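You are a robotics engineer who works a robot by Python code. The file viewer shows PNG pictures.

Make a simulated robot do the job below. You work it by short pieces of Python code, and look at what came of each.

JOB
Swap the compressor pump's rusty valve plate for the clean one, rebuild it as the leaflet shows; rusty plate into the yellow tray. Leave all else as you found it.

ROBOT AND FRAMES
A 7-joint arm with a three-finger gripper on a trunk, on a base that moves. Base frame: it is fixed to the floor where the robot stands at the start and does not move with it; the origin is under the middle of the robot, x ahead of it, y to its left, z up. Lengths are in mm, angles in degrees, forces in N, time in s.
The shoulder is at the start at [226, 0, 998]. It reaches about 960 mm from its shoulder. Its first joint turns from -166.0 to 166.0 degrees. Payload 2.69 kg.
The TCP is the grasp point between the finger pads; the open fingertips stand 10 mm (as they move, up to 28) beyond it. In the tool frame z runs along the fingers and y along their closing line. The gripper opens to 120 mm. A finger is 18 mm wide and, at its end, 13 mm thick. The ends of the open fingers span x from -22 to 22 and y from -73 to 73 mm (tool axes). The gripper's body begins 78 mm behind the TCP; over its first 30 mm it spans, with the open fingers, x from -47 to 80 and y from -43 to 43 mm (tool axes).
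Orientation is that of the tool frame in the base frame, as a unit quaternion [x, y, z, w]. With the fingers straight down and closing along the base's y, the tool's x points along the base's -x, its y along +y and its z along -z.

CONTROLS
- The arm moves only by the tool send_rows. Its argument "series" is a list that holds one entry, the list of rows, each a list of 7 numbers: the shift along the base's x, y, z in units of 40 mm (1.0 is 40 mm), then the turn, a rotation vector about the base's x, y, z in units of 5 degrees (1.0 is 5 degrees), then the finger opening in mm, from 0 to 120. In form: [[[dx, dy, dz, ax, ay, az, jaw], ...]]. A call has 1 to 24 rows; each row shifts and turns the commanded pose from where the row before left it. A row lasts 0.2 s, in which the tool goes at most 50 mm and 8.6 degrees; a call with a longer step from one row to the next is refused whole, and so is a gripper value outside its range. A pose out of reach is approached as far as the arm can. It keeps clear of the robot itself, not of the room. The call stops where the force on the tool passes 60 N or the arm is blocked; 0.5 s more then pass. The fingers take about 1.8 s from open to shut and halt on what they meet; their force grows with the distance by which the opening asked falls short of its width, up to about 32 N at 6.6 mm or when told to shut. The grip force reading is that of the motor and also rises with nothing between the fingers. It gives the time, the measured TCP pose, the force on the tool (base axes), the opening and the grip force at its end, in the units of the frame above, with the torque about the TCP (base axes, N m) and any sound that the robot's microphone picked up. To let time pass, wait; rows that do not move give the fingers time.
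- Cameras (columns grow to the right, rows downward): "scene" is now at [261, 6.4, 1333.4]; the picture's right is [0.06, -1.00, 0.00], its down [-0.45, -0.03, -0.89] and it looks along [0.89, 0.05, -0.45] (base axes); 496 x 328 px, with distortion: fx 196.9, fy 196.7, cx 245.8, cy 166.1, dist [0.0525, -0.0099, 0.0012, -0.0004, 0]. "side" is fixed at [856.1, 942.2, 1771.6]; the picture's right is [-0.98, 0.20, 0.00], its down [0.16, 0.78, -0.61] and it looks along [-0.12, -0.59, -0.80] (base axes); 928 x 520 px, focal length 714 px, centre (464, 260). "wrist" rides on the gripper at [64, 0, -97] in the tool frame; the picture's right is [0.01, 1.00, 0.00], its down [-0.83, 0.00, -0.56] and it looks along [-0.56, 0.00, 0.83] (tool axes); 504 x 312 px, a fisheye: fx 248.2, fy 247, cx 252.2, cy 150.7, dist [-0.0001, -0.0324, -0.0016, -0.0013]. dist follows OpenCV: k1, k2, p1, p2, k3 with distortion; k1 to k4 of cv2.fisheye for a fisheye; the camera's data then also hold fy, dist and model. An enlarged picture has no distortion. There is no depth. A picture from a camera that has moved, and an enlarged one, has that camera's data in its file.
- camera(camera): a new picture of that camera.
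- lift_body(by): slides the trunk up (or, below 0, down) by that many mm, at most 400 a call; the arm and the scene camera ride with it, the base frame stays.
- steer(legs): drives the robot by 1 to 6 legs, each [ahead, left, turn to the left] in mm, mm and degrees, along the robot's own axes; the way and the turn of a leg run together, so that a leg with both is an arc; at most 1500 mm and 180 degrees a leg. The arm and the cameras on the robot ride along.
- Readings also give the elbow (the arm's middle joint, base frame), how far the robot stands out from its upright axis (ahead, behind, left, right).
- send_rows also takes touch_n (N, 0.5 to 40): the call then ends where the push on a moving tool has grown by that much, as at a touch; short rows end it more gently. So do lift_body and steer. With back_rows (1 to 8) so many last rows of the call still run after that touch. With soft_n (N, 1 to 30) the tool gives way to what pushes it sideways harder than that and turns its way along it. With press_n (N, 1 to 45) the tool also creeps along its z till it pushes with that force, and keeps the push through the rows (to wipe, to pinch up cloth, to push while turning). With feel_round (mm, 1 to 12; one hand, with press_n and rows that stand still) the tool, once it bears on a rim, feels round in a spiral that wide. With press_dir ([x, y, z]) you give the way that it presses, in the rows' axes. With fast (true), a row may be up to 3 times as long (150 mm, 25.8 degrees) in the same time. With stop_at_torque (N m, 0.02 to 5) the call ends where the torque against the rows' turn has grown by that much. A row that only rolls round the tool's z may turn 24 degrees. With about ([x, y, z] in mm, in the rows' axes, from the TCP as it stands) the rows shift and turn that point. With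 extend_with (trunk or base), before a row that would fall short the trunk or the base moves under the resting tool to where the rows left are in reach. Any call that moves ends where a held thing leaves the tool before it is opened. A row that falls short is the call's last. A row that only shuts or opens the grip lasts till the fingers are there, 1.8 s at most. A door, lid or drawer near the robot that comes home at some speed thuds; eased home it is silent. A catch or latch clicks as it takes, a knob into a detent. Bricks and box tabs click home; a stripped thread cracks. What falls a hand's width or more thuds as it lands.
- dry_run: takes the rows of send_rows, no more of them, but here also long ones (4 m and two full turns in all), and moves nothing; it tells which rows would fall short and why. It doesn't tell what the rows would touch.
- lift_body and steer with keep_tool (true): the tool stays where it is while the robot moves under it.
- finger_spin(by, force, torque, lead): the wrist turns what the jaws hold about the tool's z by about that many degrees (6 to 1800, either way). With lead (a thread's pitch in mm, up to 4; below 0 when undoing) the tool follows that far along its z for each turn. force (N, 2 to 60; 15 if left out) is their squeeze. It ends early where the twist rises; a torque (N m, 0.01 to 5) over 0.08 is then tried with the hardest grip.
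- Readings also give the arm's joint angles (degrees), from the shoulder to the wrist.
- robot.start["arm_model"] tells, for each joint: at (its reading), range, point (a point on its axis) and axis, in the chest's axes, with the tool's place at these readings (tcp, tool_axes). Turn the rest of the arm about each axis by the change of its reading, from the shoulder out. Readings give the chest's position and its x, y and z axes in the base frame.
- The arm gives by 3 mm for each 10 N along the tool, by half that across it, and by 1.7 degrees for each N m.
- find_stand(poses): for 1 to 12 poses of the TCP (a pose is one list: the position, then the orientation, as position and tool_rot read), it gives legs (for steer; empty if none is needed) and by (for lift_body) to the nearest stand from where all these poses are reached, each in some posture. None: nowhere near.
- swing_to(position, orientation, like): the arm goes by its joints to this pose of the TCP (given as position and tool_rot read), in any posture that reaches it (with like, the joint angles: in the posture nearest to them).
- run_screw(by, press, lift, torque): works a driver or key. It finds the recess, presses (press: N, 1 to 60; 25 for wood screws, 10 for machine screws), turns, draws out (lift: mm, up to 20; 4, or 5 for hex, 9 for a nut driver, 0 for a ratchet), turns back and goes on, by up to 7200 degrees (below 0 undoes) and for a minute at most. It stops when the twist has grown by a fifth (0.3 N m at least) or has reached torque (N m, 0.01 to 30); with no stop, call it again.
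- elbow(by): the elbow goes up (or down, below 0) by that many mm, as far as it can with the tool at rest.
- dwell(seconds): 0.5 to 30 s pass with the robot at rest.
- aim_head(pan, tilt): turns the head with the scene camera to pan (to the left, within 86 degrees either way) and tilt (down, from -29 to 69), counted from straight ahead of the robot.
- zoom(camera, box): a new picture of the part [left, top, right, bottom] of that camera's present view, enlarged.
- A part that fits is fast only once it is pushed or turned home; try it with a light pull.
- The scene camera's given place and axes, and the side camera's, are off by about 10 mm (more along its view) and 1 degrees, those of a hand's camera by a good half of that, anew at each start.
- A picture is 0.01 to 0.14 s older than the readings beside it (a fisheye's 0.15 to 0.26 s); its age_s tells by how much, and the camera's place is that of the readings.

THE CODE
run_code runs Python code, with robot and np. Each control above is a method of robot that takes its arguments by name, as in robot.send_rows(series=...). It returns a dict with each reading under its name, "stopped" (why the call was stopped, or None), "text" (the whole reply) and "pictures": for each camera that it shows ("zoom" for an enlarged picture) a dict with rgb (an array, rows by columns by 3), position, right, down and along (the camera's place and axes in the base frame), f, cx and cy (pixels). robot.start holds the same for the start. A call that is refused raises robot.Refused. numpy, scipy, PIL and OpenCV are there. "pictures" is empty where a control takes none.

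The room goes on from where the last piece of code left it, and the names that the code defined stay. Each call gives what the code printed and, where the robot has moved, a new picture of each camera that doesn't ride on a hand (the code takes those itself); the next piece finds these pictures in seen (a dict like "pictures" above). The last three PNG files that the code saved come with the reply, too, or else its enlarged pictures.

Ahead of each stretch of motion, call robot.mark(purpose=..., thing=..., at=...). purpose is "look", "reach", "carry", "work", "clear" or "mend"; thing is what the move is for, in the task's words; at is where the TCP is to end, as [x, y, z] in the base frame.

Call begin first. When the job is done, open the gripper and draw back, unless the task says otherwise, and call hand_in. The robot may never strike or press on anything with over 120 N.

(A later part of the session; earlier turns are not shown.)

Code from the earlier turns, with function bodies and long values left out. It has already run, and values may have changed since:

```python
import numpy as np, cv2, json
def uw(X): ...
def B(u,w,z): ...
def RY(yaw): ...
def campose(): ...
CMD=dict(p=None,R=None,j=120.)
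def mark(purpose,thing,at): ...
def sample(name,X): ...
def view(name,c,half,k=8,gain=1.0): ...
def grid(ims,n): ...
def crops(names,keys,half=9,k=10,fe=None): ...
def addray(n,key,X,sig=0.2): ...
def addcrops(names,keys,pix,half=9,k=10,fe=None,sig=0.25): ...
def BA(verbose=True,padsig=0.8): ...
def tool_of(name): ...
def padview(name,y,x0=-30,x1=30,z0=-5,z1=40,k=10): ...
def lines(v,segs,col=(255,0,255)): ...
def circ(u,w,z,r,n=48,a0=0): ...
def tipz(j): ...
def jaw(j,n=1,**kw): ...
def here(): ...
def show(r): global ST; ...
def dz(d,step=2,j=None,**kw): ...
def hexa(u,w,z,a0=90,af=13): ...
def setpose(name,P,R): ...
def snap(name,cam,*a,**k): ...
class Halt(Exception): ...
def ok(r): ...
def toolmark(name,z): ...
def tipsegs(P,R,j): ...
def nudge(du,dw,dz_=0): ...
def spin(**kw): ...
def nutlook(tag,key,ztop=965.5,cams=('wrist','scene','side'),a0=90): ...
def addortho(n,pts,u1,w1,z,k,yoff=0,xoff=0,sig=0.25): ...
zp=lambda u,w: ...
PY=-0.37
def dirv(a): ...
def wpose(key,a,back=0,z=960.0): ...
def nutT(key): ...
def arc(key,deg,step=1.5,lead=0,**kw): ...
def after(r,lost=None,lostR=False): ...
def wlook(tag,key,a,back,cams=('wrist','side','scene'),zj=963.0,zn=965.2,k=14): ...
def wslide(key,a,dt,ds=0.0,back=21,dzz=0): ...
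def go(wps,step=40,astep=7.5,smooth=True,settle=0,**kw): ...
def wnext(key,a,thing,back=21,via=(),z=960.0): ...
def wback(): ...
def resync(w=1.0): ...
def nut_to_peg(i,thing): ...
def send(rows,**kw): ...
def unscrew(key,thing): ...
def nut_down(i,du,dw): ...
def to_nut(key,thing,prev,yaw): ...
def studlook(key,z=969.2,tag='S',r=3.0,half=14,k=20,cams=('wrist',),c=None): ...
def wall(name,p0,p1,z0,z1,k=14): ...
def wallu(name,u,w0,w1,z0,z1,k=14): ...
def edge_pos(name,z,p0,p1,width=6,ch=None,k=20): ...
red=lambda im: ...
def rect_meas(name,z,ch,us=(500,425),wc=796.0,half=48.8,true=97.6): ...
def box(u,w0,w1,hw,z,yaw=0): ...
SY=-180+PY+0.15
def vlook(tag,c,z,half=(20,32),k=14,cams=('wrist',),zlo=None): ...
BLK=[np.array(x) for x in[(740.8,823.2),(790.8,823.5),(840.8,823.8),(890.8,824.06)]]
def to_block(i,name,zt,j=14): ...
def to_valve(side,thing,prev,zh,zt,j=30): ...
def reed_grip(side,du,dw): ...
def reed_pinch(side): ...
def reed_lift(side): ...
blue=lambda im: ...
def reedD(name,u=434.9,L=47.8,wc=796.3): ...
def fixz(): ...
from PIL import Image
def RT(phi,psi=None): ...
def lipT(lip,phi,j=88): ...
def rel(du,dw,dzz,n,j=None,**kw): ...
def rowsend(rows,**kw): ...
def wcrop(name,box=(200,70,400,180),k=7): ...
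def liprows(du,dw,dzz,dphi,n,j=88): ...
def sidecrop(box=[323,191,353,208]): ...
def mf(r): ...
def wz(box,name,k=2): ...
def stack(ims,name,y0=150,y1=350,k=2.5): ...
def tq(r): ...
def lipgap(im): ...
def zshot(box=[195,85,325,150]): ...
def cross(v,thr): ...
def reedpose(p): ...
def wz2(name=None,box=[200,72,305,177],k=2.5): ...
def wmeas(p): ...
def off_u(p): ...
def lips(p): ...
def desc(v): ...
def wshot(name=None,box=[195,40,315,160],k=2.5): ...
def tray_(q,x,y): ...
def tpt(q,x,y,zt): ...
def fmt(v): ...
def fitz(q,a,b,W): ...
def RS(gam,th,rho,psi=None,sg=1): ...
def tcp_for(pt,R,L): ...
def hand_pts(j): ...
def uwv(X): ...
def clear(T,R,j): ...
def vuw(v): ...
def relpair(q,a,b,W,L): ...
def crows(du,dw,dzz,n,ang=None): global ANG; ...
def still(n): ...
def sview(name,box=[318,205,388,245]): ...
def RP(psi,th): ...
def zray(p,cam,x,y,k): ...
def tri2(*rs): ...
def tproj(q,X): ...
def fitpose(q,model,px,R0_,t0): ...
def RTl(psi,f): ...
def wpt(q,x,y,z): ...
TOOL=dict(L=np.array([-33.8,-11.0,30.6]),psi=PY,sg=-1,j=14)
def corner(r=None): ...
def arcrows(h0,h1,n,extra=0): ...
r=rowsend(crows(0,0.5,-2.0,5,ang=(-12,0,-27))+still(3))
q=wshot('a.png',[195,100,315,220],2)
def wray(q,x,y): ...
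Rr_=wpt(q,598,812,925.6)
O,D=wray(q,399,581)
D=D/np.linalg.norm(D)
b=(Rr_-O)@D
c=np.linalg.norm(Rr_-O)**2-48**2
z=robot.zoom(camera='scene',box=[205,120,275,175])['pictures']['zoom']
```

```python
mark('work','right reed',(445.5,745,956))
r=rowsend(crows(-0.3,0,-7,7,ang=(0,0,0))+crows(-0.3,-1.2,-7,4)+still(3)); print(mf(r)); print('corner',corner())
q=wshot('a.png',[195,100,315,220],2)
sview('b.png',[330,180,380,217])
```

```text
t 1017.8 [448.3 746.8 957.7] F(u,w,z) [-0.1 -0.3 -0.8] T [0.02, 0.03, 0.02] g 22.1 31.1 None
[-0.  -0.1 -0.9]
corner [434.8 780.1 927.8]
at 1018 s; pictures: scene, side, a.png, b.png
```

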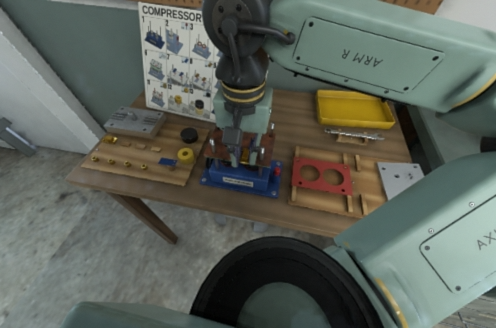

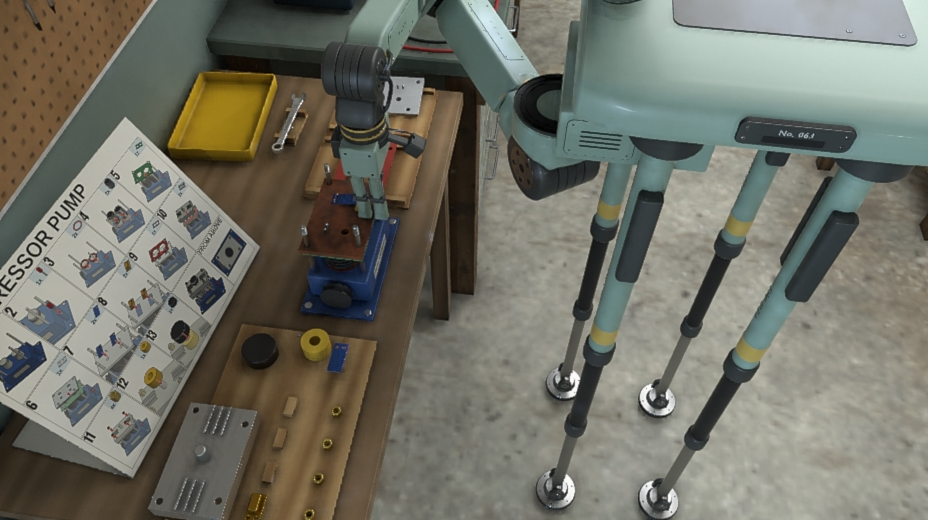

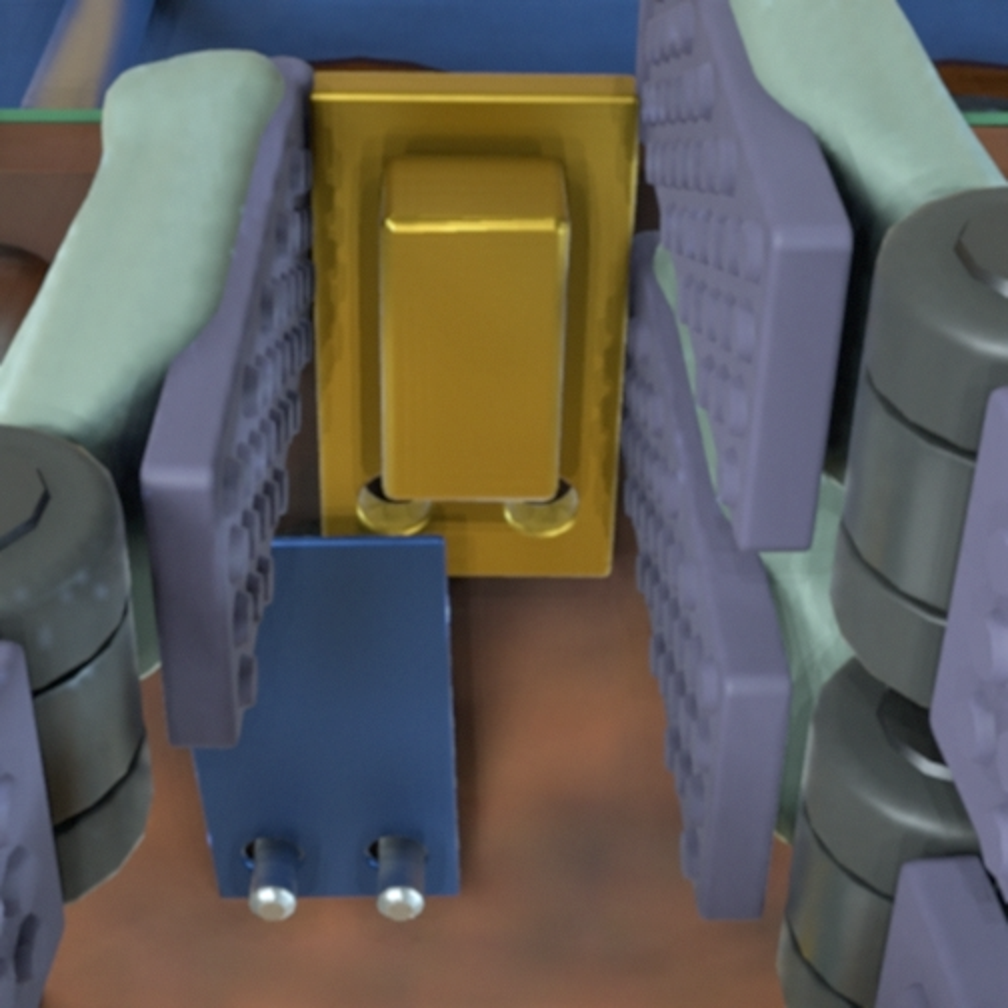

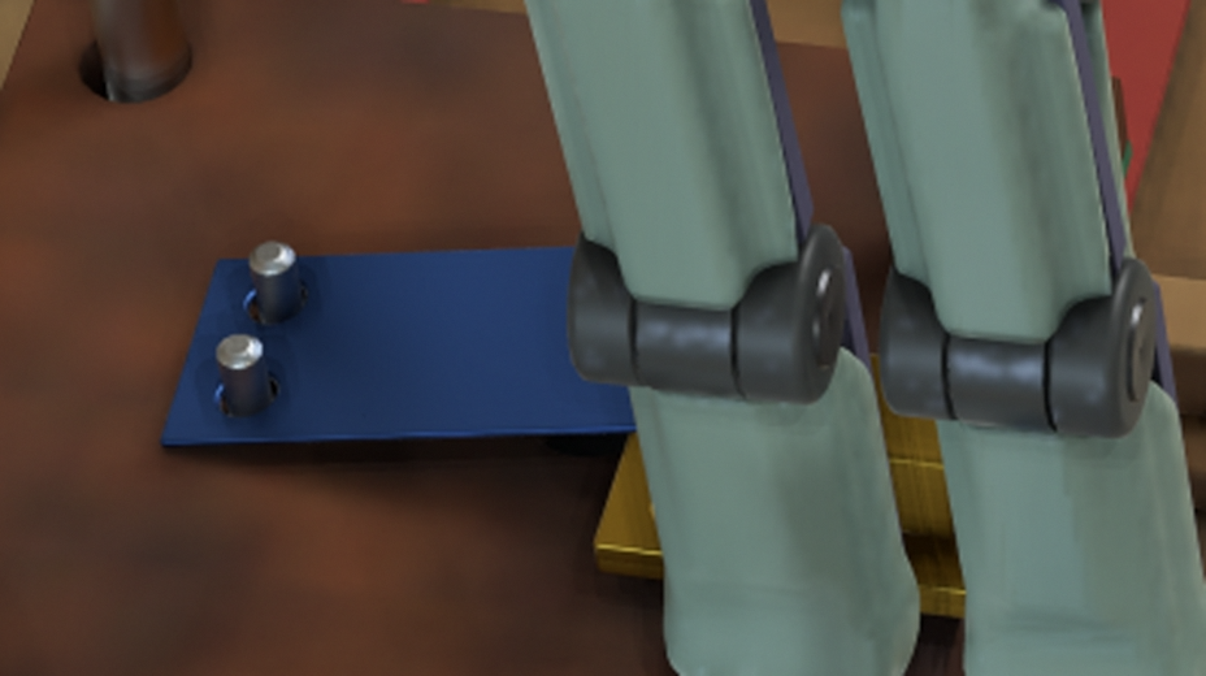

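```python
print(fmt(tpt(q,444,537,25.6)),fmt(tpt(q,275,537,25.6)))
r=rowsend(crows(-1.5,-0.5,-1.5,2)+crows(0,0,-3.5,6),touch_n=2.5)
print('corner',corner())
mark('clear','brass stop',(445.5,745,985))
r=rowsend([[0,0,0,0,0,0,27]]*4); print(mf(r))
q=wshot('a.png',[195,100,315,220],2)
sview('b.png',[330,180,380,217])
```

```text
[-28.99, -2.14, 25.60] [-28.99, -14.89, 25.60]
t 1019.8 [445.5 745.2 955.7] F(u,w,z) [ 0.  -0.2  0.2] T [0.02, -0.01, -0.02] g 22.1 31.4 stopped in row 7: the force on the tool changed by as much as was asked; the commanded pose now lies on the row's line, as far along as the tool got
corner [433.6 779.3 925. ]
t 1021.0 [445.5 745.2 955.9] F(u,w,z) [ 0.5 -0.8 -0.3] T [0.06, 0.0, 0.01] g 26.9 0.1 None
[-0.4  0.1  0.6]
at 1021 s; pictures: scene, side, a.png, b.png
```

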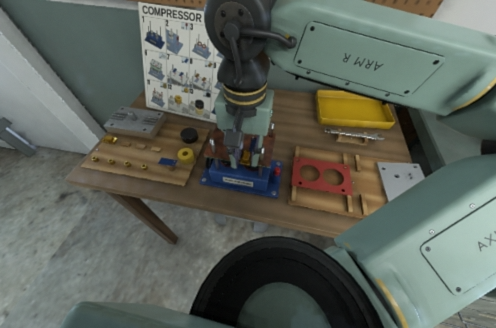

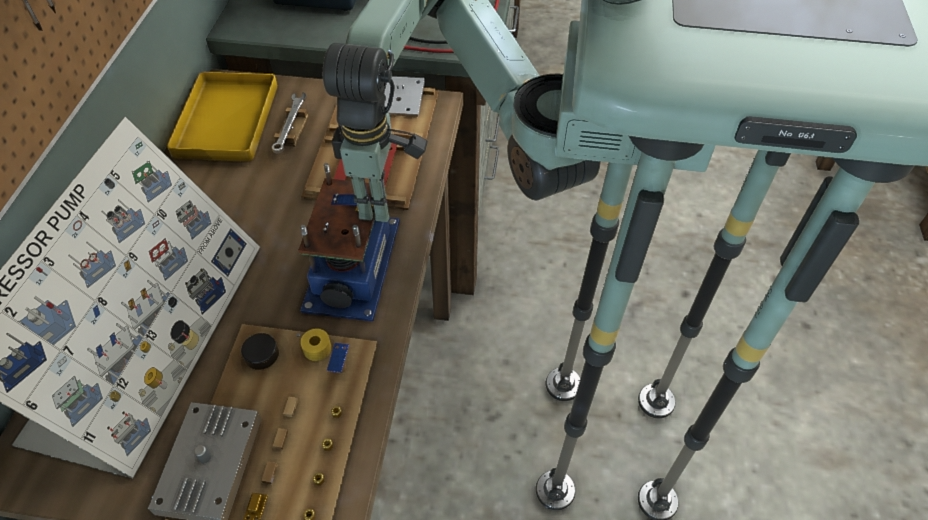

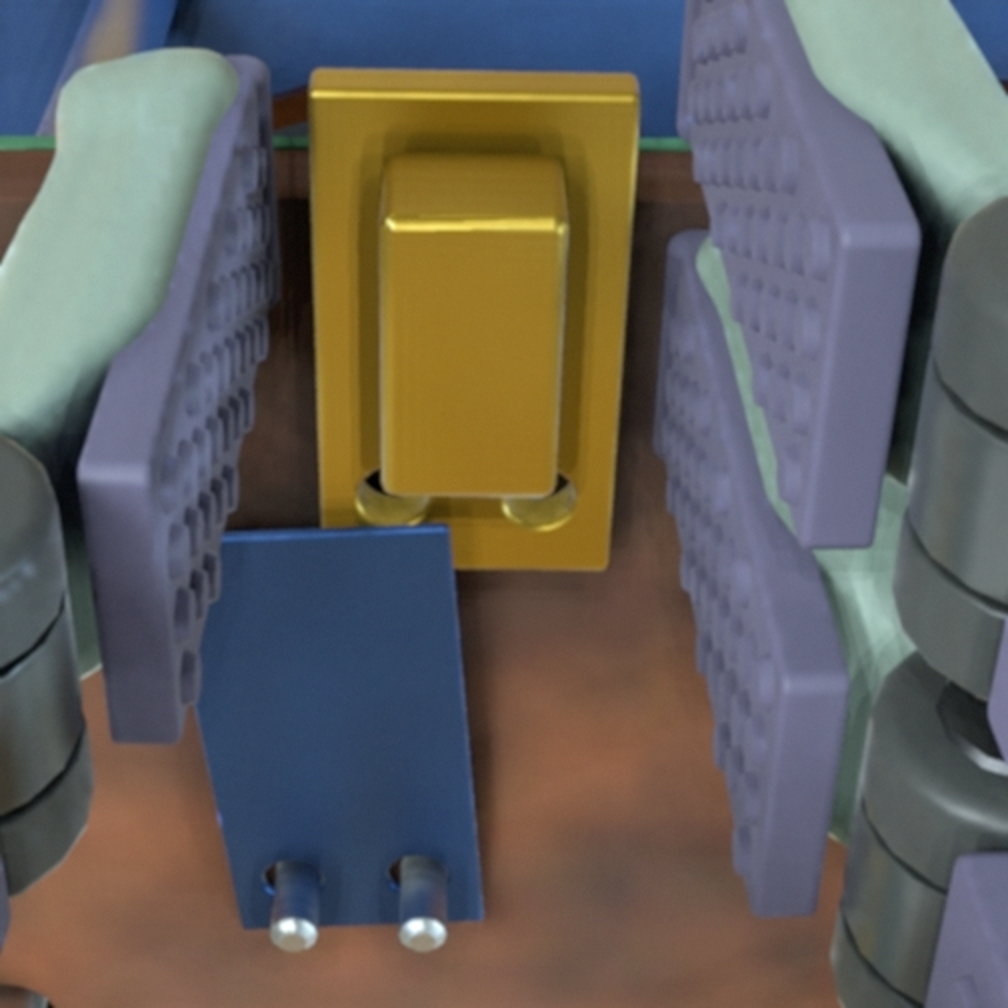

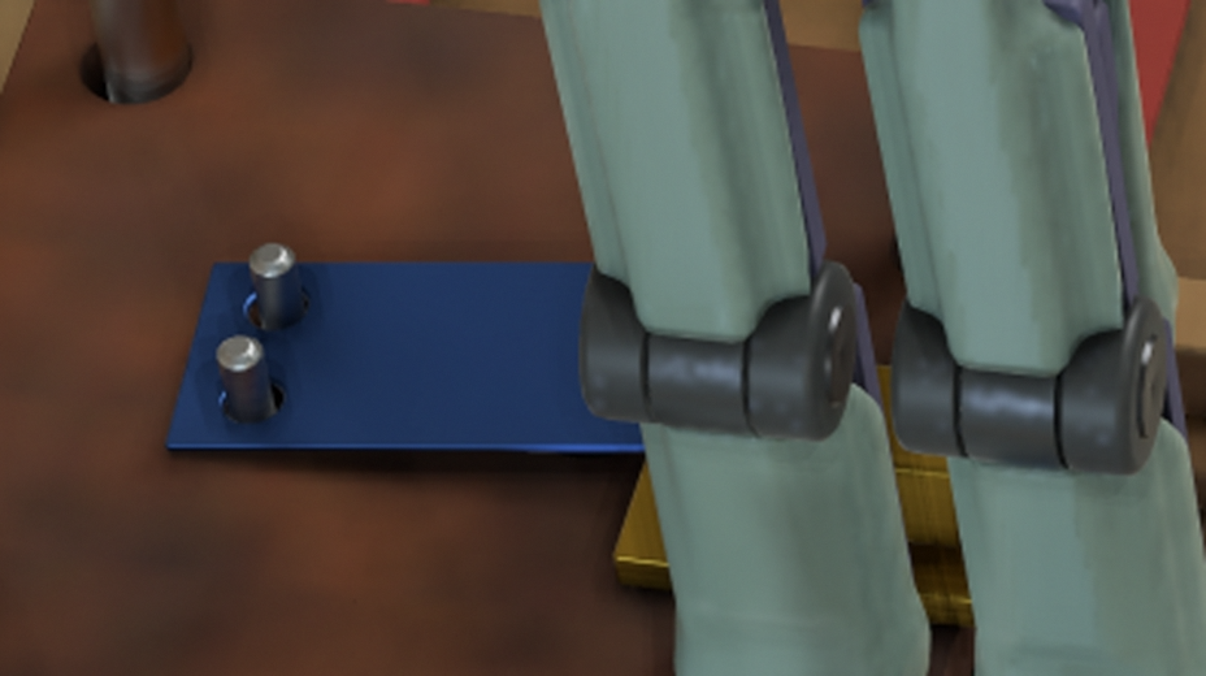

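```python
a=wpt(q,447,526,930.2); b=wpt(q,484,920,925.7); c=wpt(q,244,927,925.7); d=wpt(q,224,533,930.2)
print(a,b,c,d,'stop rear',wpt(q,607,569,929.3),wpt(q,456,569,929.3))
yawr=np.degrees(np.arctan2(b[0]-a[0],b[1]-a[1])); print('du/dw angle',yawr)
print('RY(+10) x axis',vuw(RY(10).apply([-1,0,0])),' RY(0)',vuw(RY(0).apply([-1,0,0])))
for w_ in (790.5,792):
    print(clear((434.2,w_,955.5),RY(SY+2),27))
```

```text
[442.8 774.  930.2] [445.7 821.9 925.7] [423.9 822.6 925.7] [426.  774.5 930.2] stop rear [455.1 778.9 929.3] [443.4 778.8 929.3]
du/dw angle 3.428477671895412
RY(+10) x axis [0.2 1.  0. ]  RY(0) [-0.  1.  0.]
(5.1, -0.3)
(6.6, -0.3)
at 1021 s; pictures: none, as the robot has not moved
```

```python
CMD['R']=RY(PY); CMD['j']=27
mark('reach','right reed',(433,791,956))
wps=[((445.5,745.2,985),RY(PY),27,20),((444,752,1010),RY(-20),27),((436,783,1012),RY(-157),27),((433,791,1000),RY(-177),27),((433,791,975),RY(-177),27,15)]
r=go(wps,astep=8,settle=3)
q=wshot('a.png',[195,40,315,160],2)
print(uw(q['tp']))
```

```text
t1026.2 read [434.4, 783.2, 1010.9] F [-0.0, 0.5, 0.1] T [-0.01, -0.02, 0.01] g 26.9 0.1 J [58, 114, -57, 124, -52, 100, 53]
    est [434.84, 783.59, 1010.87] rot [-0.02, 0.06, -156.8] resid [-1.8, 0.6, -0.2] [-0.13, -0.01, -0.1]
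t1028.1 read [434.8, 793.3, 973.9] F [-0.4, -0.2, 0.0] T [-0.01, 0.01, 0.0] g 26.9 0.0 J [59, 113, -62, 127, -55, 96, 72]
    mean force: [0.29, 0.3, 0.05]
    est [432.72, 791.81, 974.65] rot [-0.04, 0.04, -177.0] resid [1.6, 1.0, -0.5] [0.05, -0.02, 0.14]
[432.3 791.4 974.8]
at 1028 s; pictures: scene, side, a.png
```

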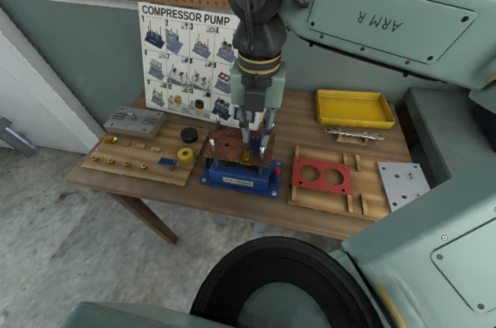

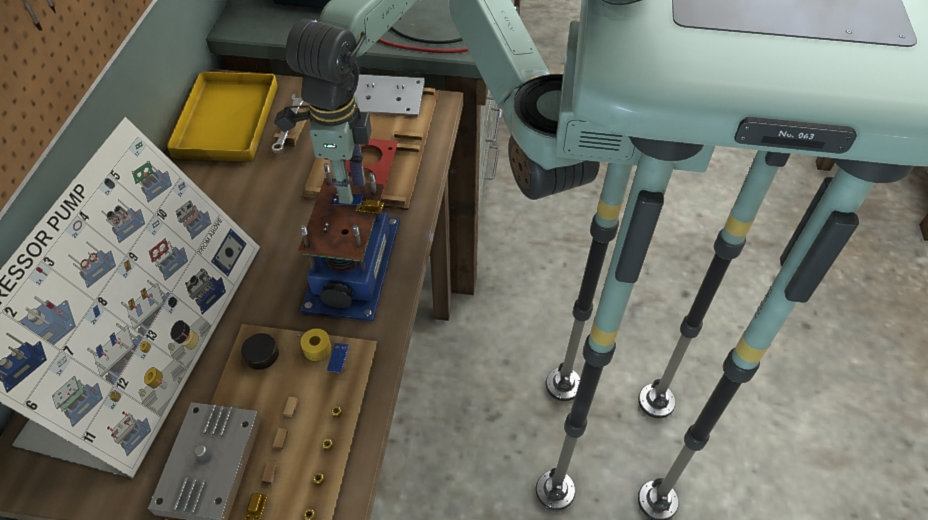

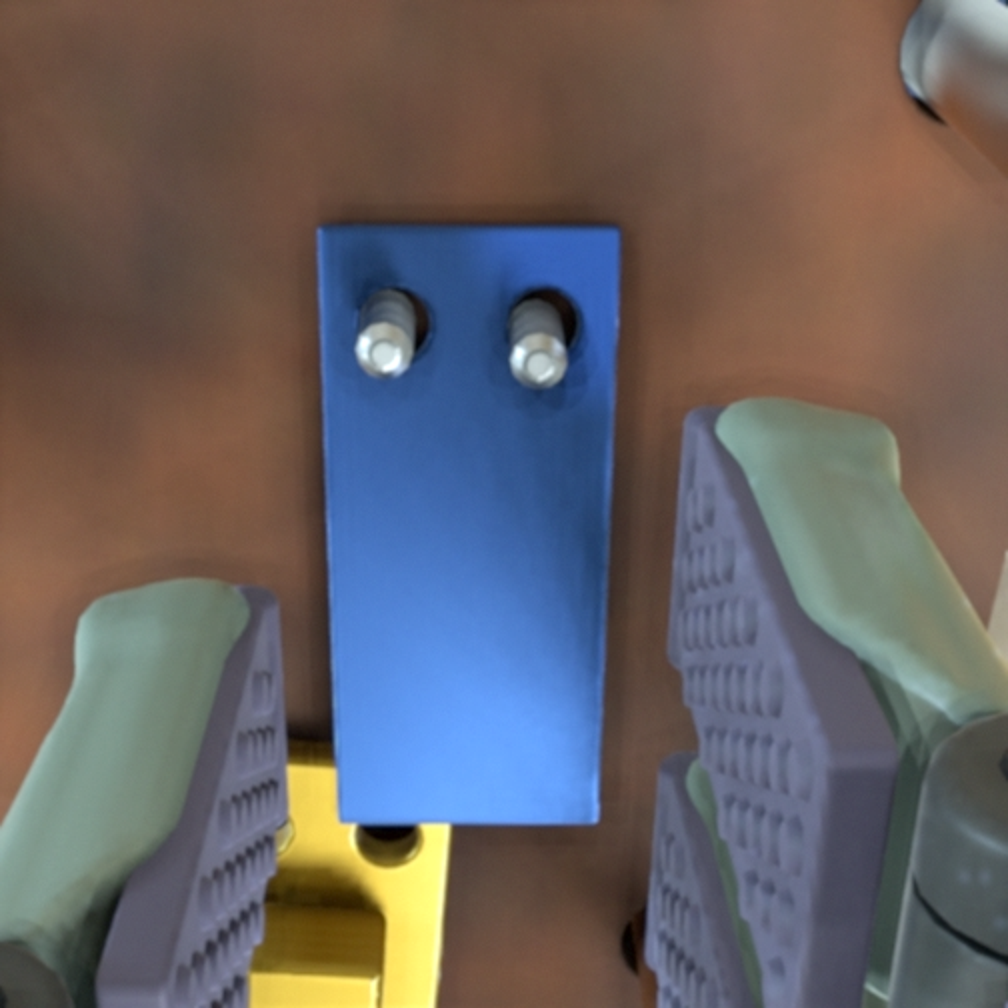

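```python
z1=fitz(q,(318,228),(620,229),22); z2=fitz(q,(340,823),(599,823),22); print(z1,z2)
print(fmt(tpt(q,318,228,z1)),fmt(tpt(q,620,229,z1)),fmt(tpt(q,340,823,z2)),fmt(tpt(q,599,823,z2)))
print('stop edge',fmt(tpt(q,310,765,45.5)),fmt(tpt(q,310,741,49.5)))
print('with nominal z',fmt(tpt(q,318,228,49)),fmt(tpt(q,620,229,49)),fmt(tpt(q,340,823,44.6)),fmt(tpt(q,599,823,44.6)))
```

```text
49.43095829020288 44.81229537026931
[27.52, -11.41, 49.43] [27.57, 10.59, 49.43] [-20.05, -11.15, 44.81] [-20.01, 10.85, 44.81]
stop edge [-14.83, -13.52, 45.50] [-14.72, -13.77, 49.50]
with nominal z [27.62, -11.38, 49.00] [27.67, 10.56, 49.00] [-19.93, -11.13, 44.60] [-19.88, 10.83, 44.60]
at 1028 s; pictures: none, as the robot has not moved
```

```python
r=rowsend(rel(0.2,-2.2,-13,3,27)+rel(0,0,-3,2,27)+rel(0,0,-6,8,27),touch_n=2.5)
r=rowsend([[0,0,0,0,0,0,27]]*3); print(mf(r))
q=wshot('a.png',[195,50,315,170],2)
sview('b.png',[330,185,380,222])
```

```text
t 1030.8 [432.7 789.9 955.6] F(u,w,z) [ 0.5 -0.4  0.5] T [-0.02, 0.0, 0.01] g 26.9 0.0 stopped in row 11: the force on the tool changed by as much as was asked; the commanded pose now lies on the row's line, as far along as the tool got
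t 1031.5 [432.7 789.9 955.6] F(u,w,z) [ 0.4  0.1 -0.6] T [0.0, -0.04, 0.02] g 26.9 0.1 None
[-0.2 -0.1  0.4]
at 1032 s; pictures: scene, side, a.png, b.png
```

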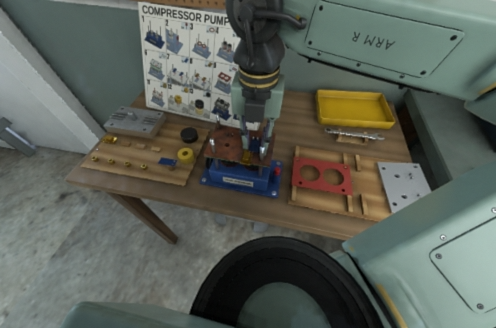

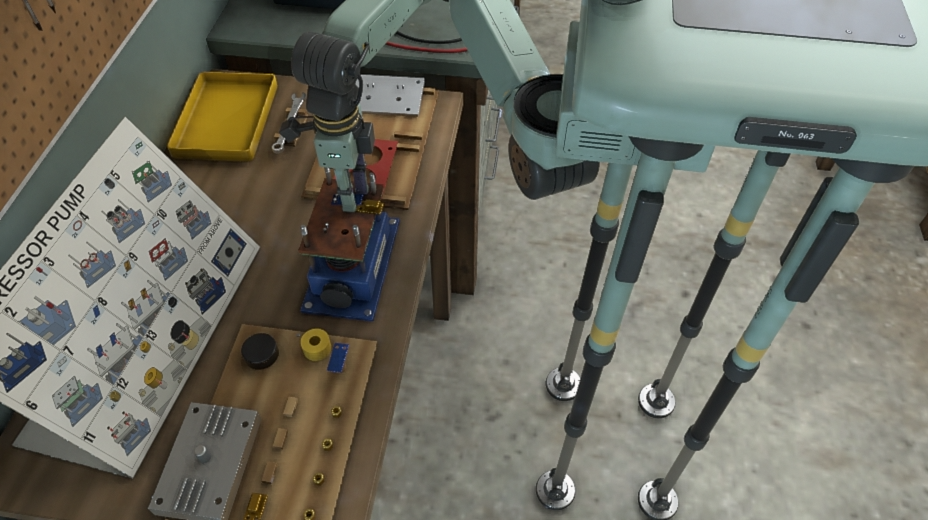

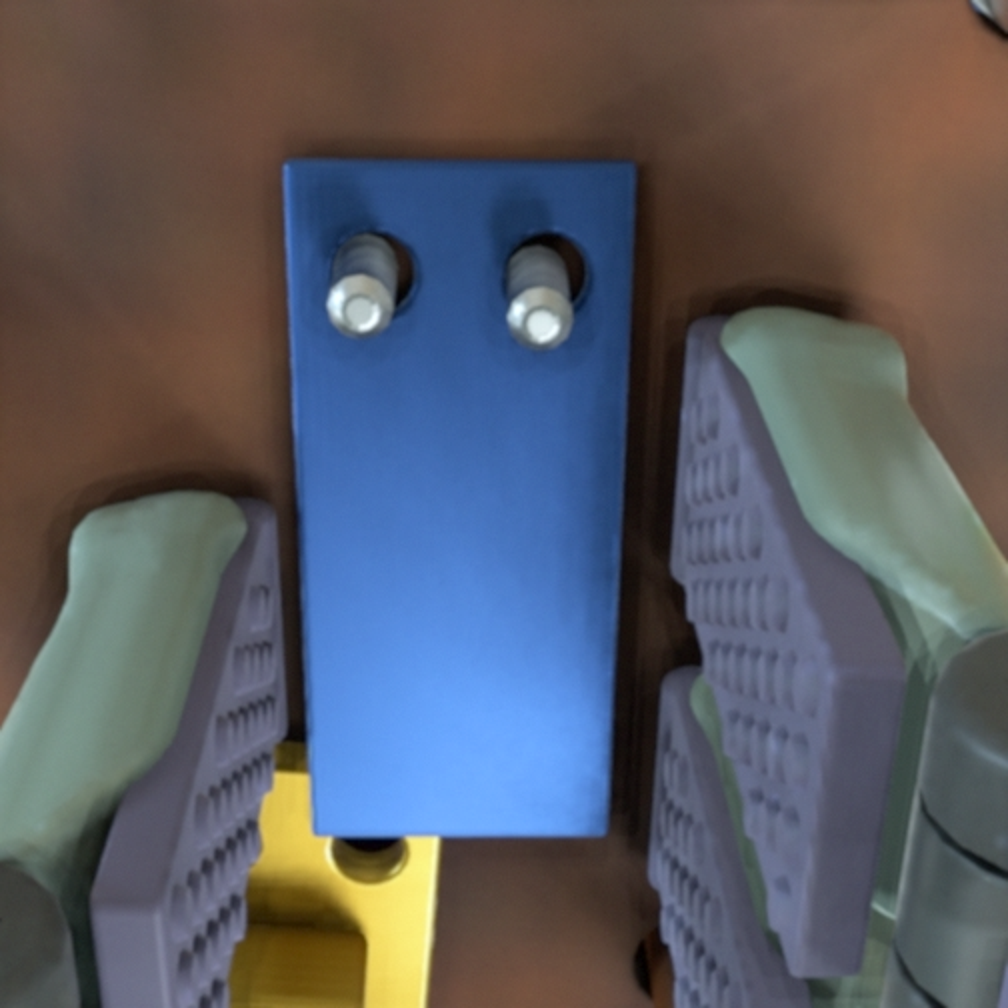

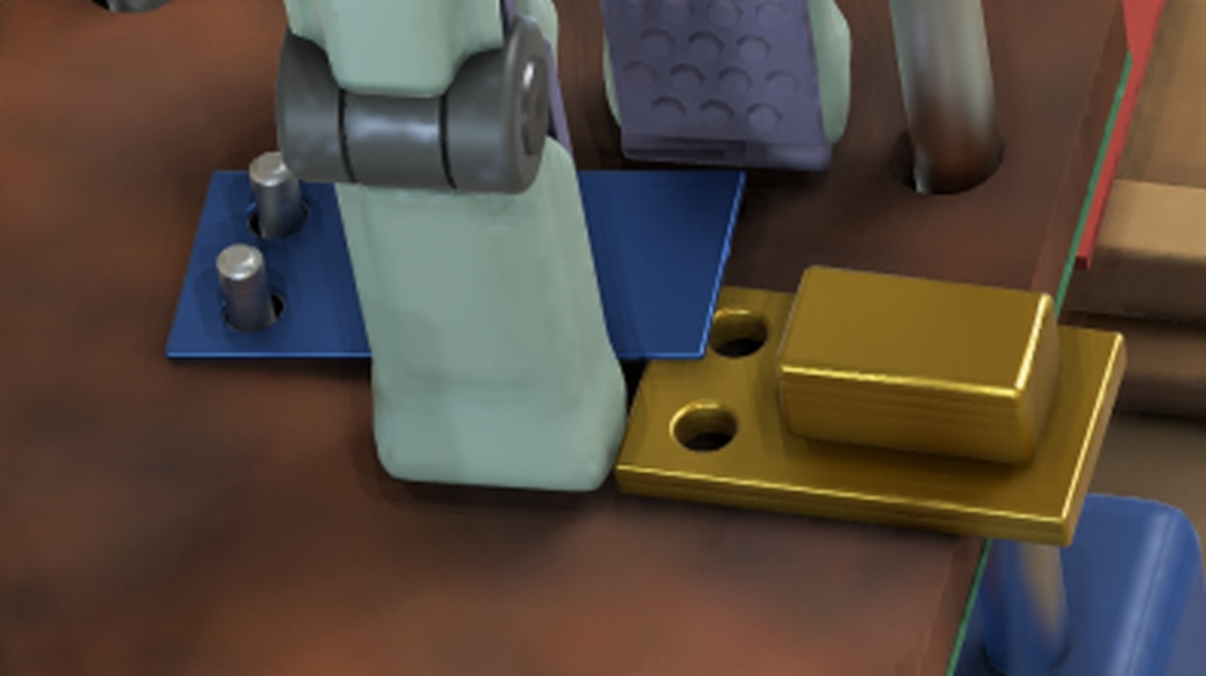

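```python
z1=fitz(q,(283,161),(637,162),22); z2=fitz(q,(313,835),(609,835),22); print(z1,z2)
print(fmt(tpt(q,283,161,z1)),fmt(tpt(q,637,162,z1)),fmt(tpt(q,313,835,z2)),fmt(tpt(q,609,835,z2)))
r=rowsend(rel(0.7,0,0,1,23.8)+[[0,0,0,0,0,0,20.6]]*2+[[0,0,0,0,0,0,14]]*4); print(mf(r))
q=wshot('a.png',[195,50,315,170],2)
sview('b.png',[330,185,380,222])
```

```text
29.297479927587013 25.259141682324845
[30.88, -12.11, 29.30] [30.94, 9.89, 29.30] [-16.70, -11.92, 25.26] [-16.68, 10.08, 25.26]
t 1033.3 [432.5 788.7 955.1] F(u,w,z) [-0.8  0.2 -0.2] T [-0.01, 0.0, 0.01] g 21.9 30.0 None
[ 0.5 -0.  -0. ]
at 1033 s; pictures: scene, side, a.png, b.png
```

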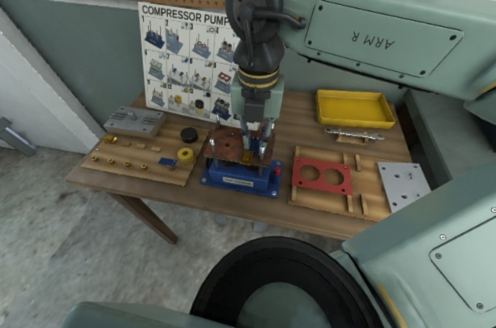

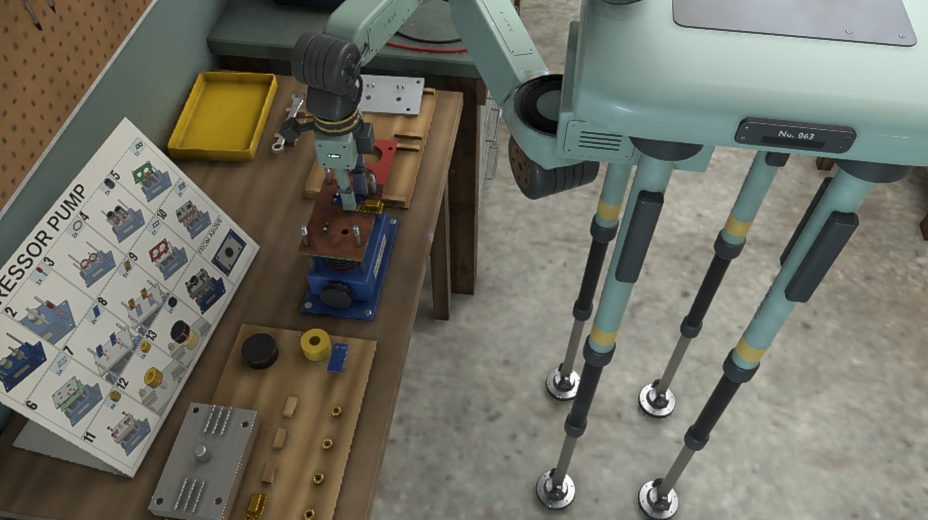

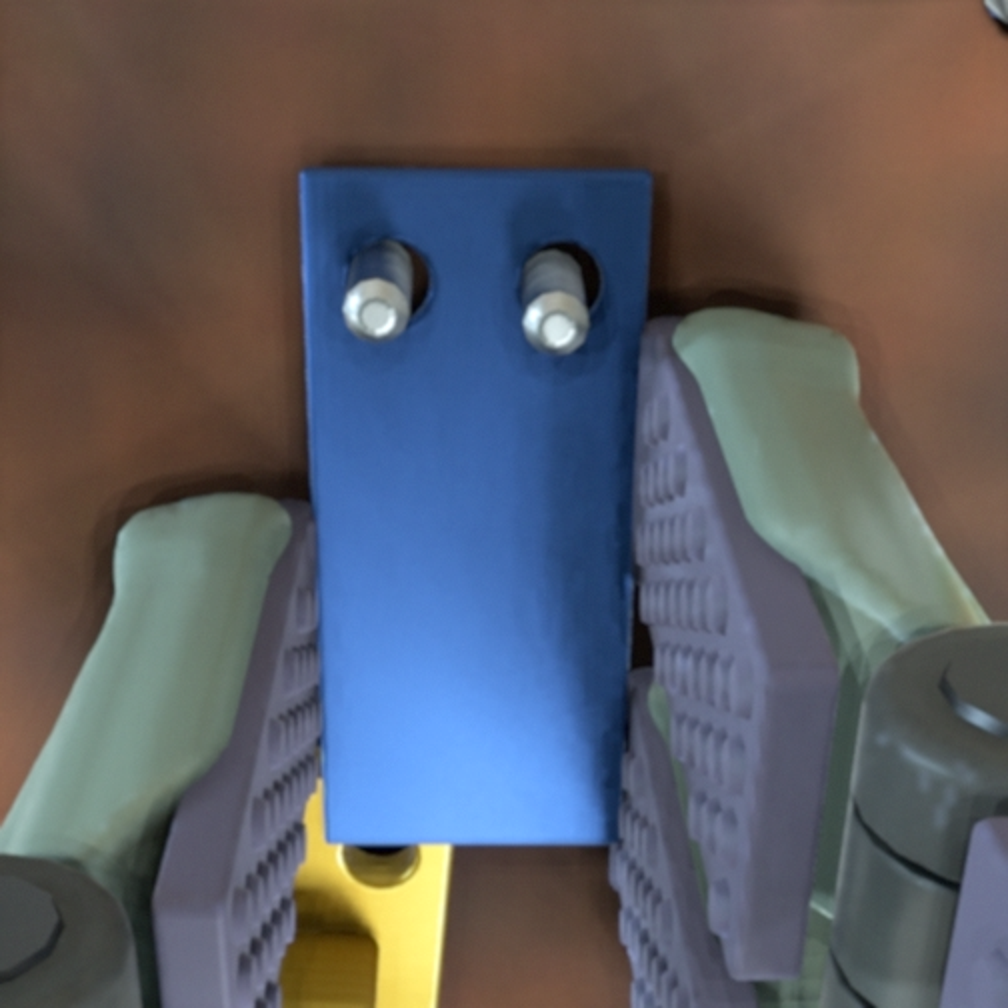

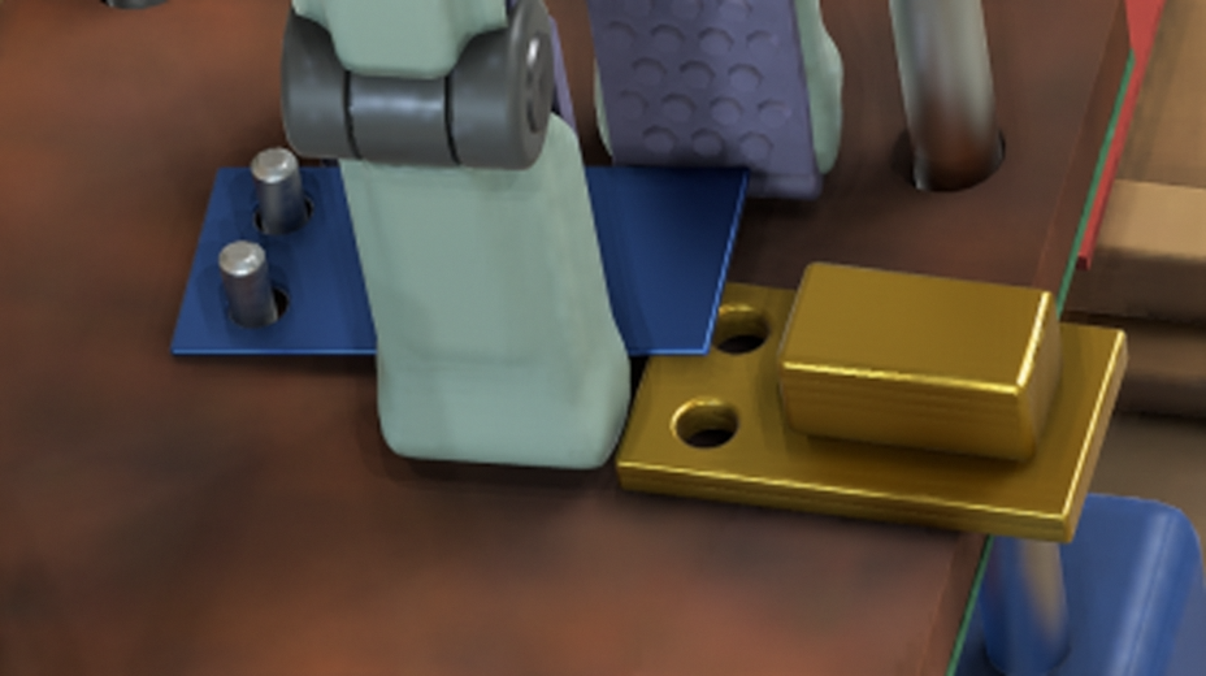

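```python
mark('carry','right reed',(433,789,1010))
r=rowsend(rel(0.4,0,4,3,14)+rel(0,0,12,5,14)+[[0,0,0,0,0,0,14]]*2)
q=wshot('a.png',[195,50,315,170],2)
sview('b.png',[330,180,380,217])
```

```text
t 1035.4 [433.5 788.3 972.2] F(u,w,z) [-0.3  1.   0.6] T [0.01, -0.02, 0.0] g 21.9 30.9 None
at 1035 s; pictures: scene, side, a.png, b.png
```

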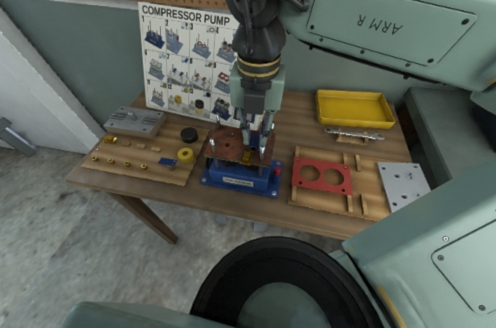

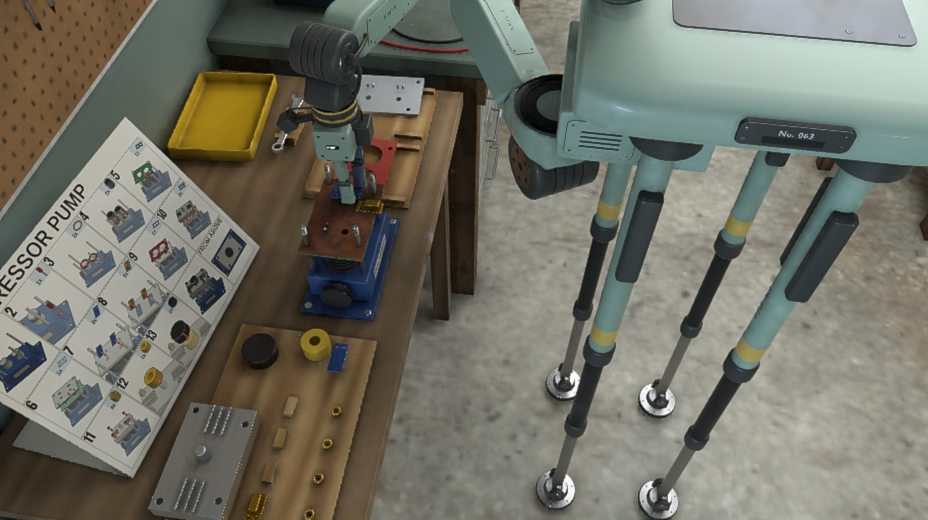

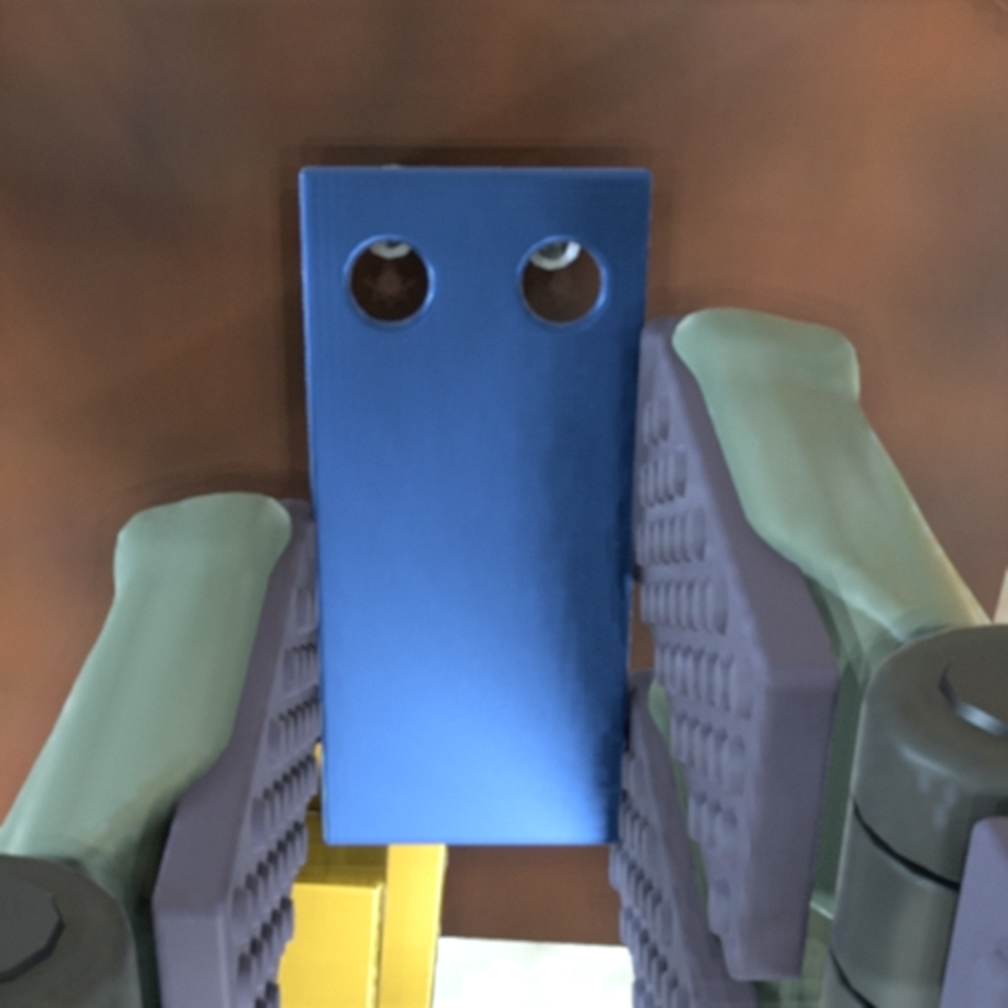

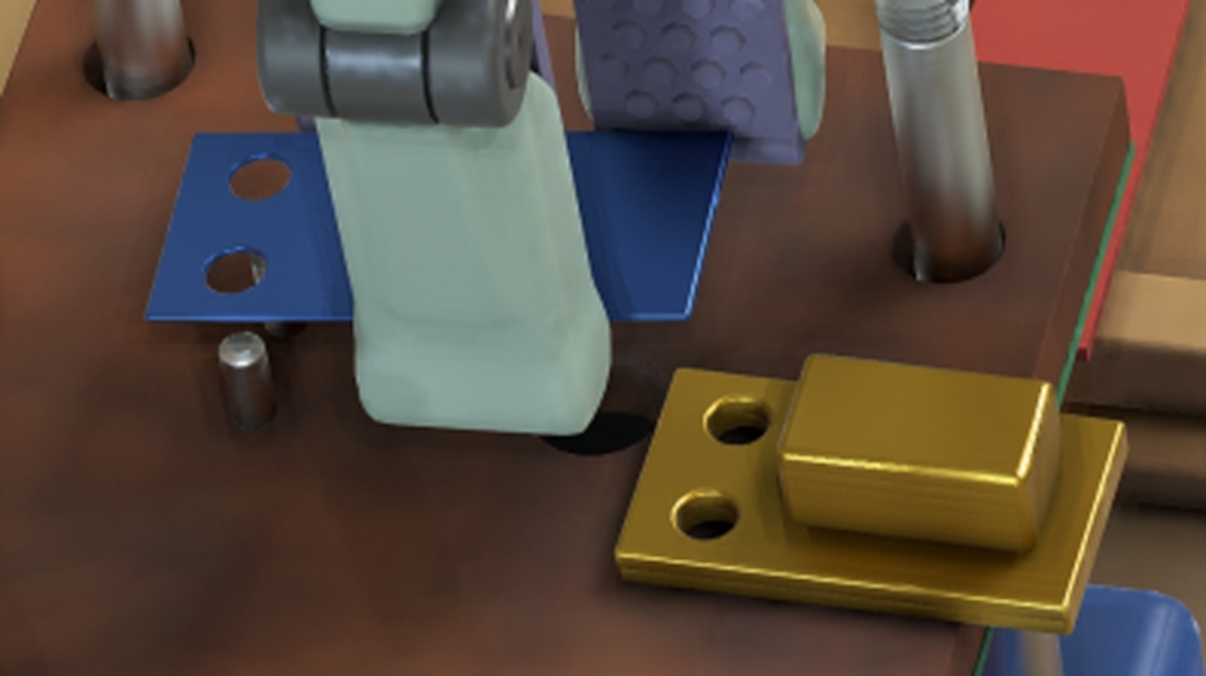

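```python
z1=fitz(q,(299,168),(652,169),22); z2=fitz(q,(324,844),(620,844),22)
P1=(tpt(q,299,168,z1)+tpt(q,652,169,z1))/2; P2=(tpt(q,324,844,z2)+tpt(q,620,844,z2))/2; print(P1,P2)
RC=(P1+P2)/2+[0,0,0.6]; pit=np.degrees(np.arctan2(P1[2]-P2[2],P1[0]-P2[0])); print(RC,pit)
Rb=RP(-90+PY,4.9); print(vuw(Rb.apply(P1-P2)))
T=tcp_for((BLK[0][0],BLK[0][1],812+14),Rb,RC); print(T)
CMD['R']=RY(-177); CMD['j']=14
mark('carry','right reed',(T[0],T[1],T[2]-14))
wps=[((433.5,788.5,1000),RY(-177),14,12),((460,792,1014),RY(-170),14,18),((610,808,1008),RY(-125),14,28),((715,821,930),RP(-95,3),14,28),((T[0],T[1],T[2]+25),Rb,14,22),(T,Rb,14,12)]
r=go(wps,astep=7,settle=3)
q=wshot('a.png',[185,40,325,180],2)
print(uw(q['tp']))
```

```text
[30.5 -0.1 29.4] [-17.2  -0.1  24.9]
[ 6.6 -0.1 27.7] 5.405440194180346
[47.9  0.3 -0.4]
(np.float64(731.8353747381717), np.float64(823.2523548951657), np.float64(853.0571121150509))
t1040.7 read [730.8, 825.7, 853.3] F [-0.3, 0.1, -0.3] T [0.01, -0.03, 0.0] g 21.9 29.5 J [7, 100, -84, 104, -79, 88, 8]
    est [730.95, 824.46, 854.43] rot [3.88, 3.86, -90.3] resid [-1.3, 1.8, -1.0] [-0.01, 0.05, 0.01]
t1041.6 read [733.0, 824.8, 852.0] F [-0.4, -0.2, -0.6] T [0.0, 0.0, 0.03] g 21.9 29.9 J [7, 100, -85, 104, -79, 88, 8]
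    mean force: [-0.01, -0.26, -0.23]
    est [731.45, 824.55, 852.27] rot [3.88, 3.89, -90.31] resid [1.1, 0.2, -0.2] [0.03, 0.04, -0.02]
[731.2 824.6 852.4]
at 1042 s; pictures: scene, side, a.png
```

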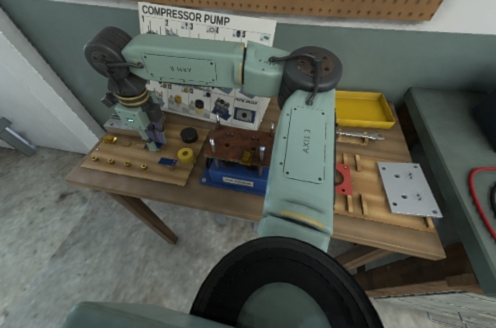

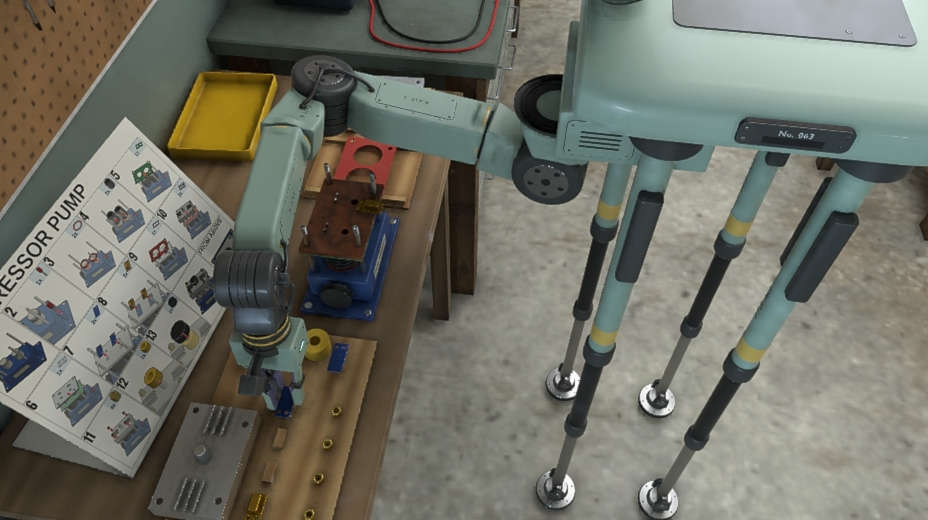

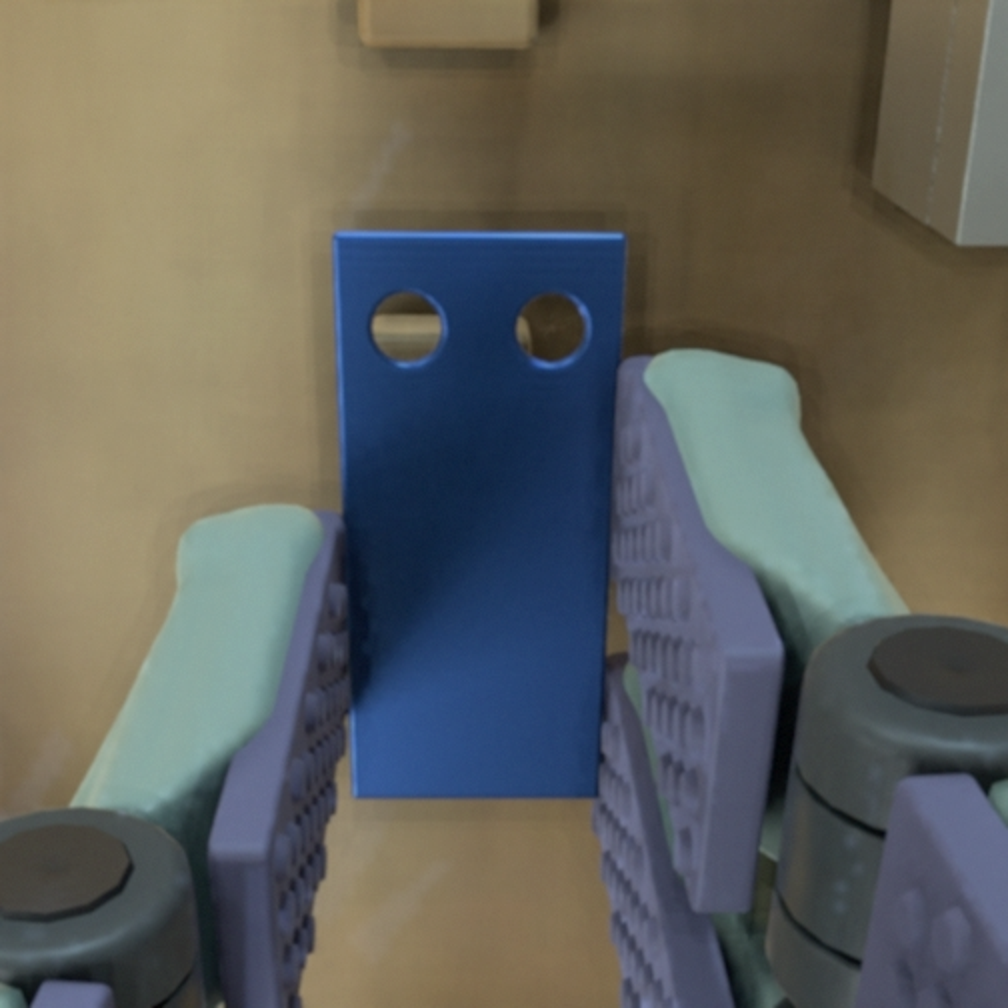

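```python
cb=wpt(q,531,337,812); print(cb, wpt(q,362,47,812),wpt(q,533,49,812))
rc=uw(q['tp']+q['tR'].apply(RC)); print('reed',rc)
du,dw=cb[0]-14-rc[0],cb[1]-7-rc[1]; print(du,dw)
r=rowsend(rel(du,dw,-8,3,14)+rel(0,0,-8,8,14),touch_n=2)
r=rowsend([[0,0,0,0,0,0,14]]*3); print(mf(r))
q=wshot('a.png',[185,40,325,180],2)
print('reed',uw(q['tp']+q['tR'].apply(RC)))
```

```text
[753.2 829.3 812. ] [775.6 815.8 812. ] [775.4 829.1 812. ]
reed [740.1 824.5 825.3]
-0.9395247605428949 -2.2841924423811406
t 1044.2 [730.8 821.8 838.6] F(u,w,z) [ 0.1 -0.3  0.5] T [0.0, -0.02, 0.01] g 21.9 29.7 stopped in row 11: the force on the tool changed by as much as was asked; the commanded pose now lies on the row's line, as far along as the tool got
t 1044.9 [730.8 821.8 838.6] F(u,w,z) [ 0.2 -1.   0.1] T [0.02, 0.01, 0.03] g 21.9 30.1 None
[-0.3  0.1  0.7]
reed [739.1 821.8 813.2]
at 1045 s; pictures: scene, side, a.png
```

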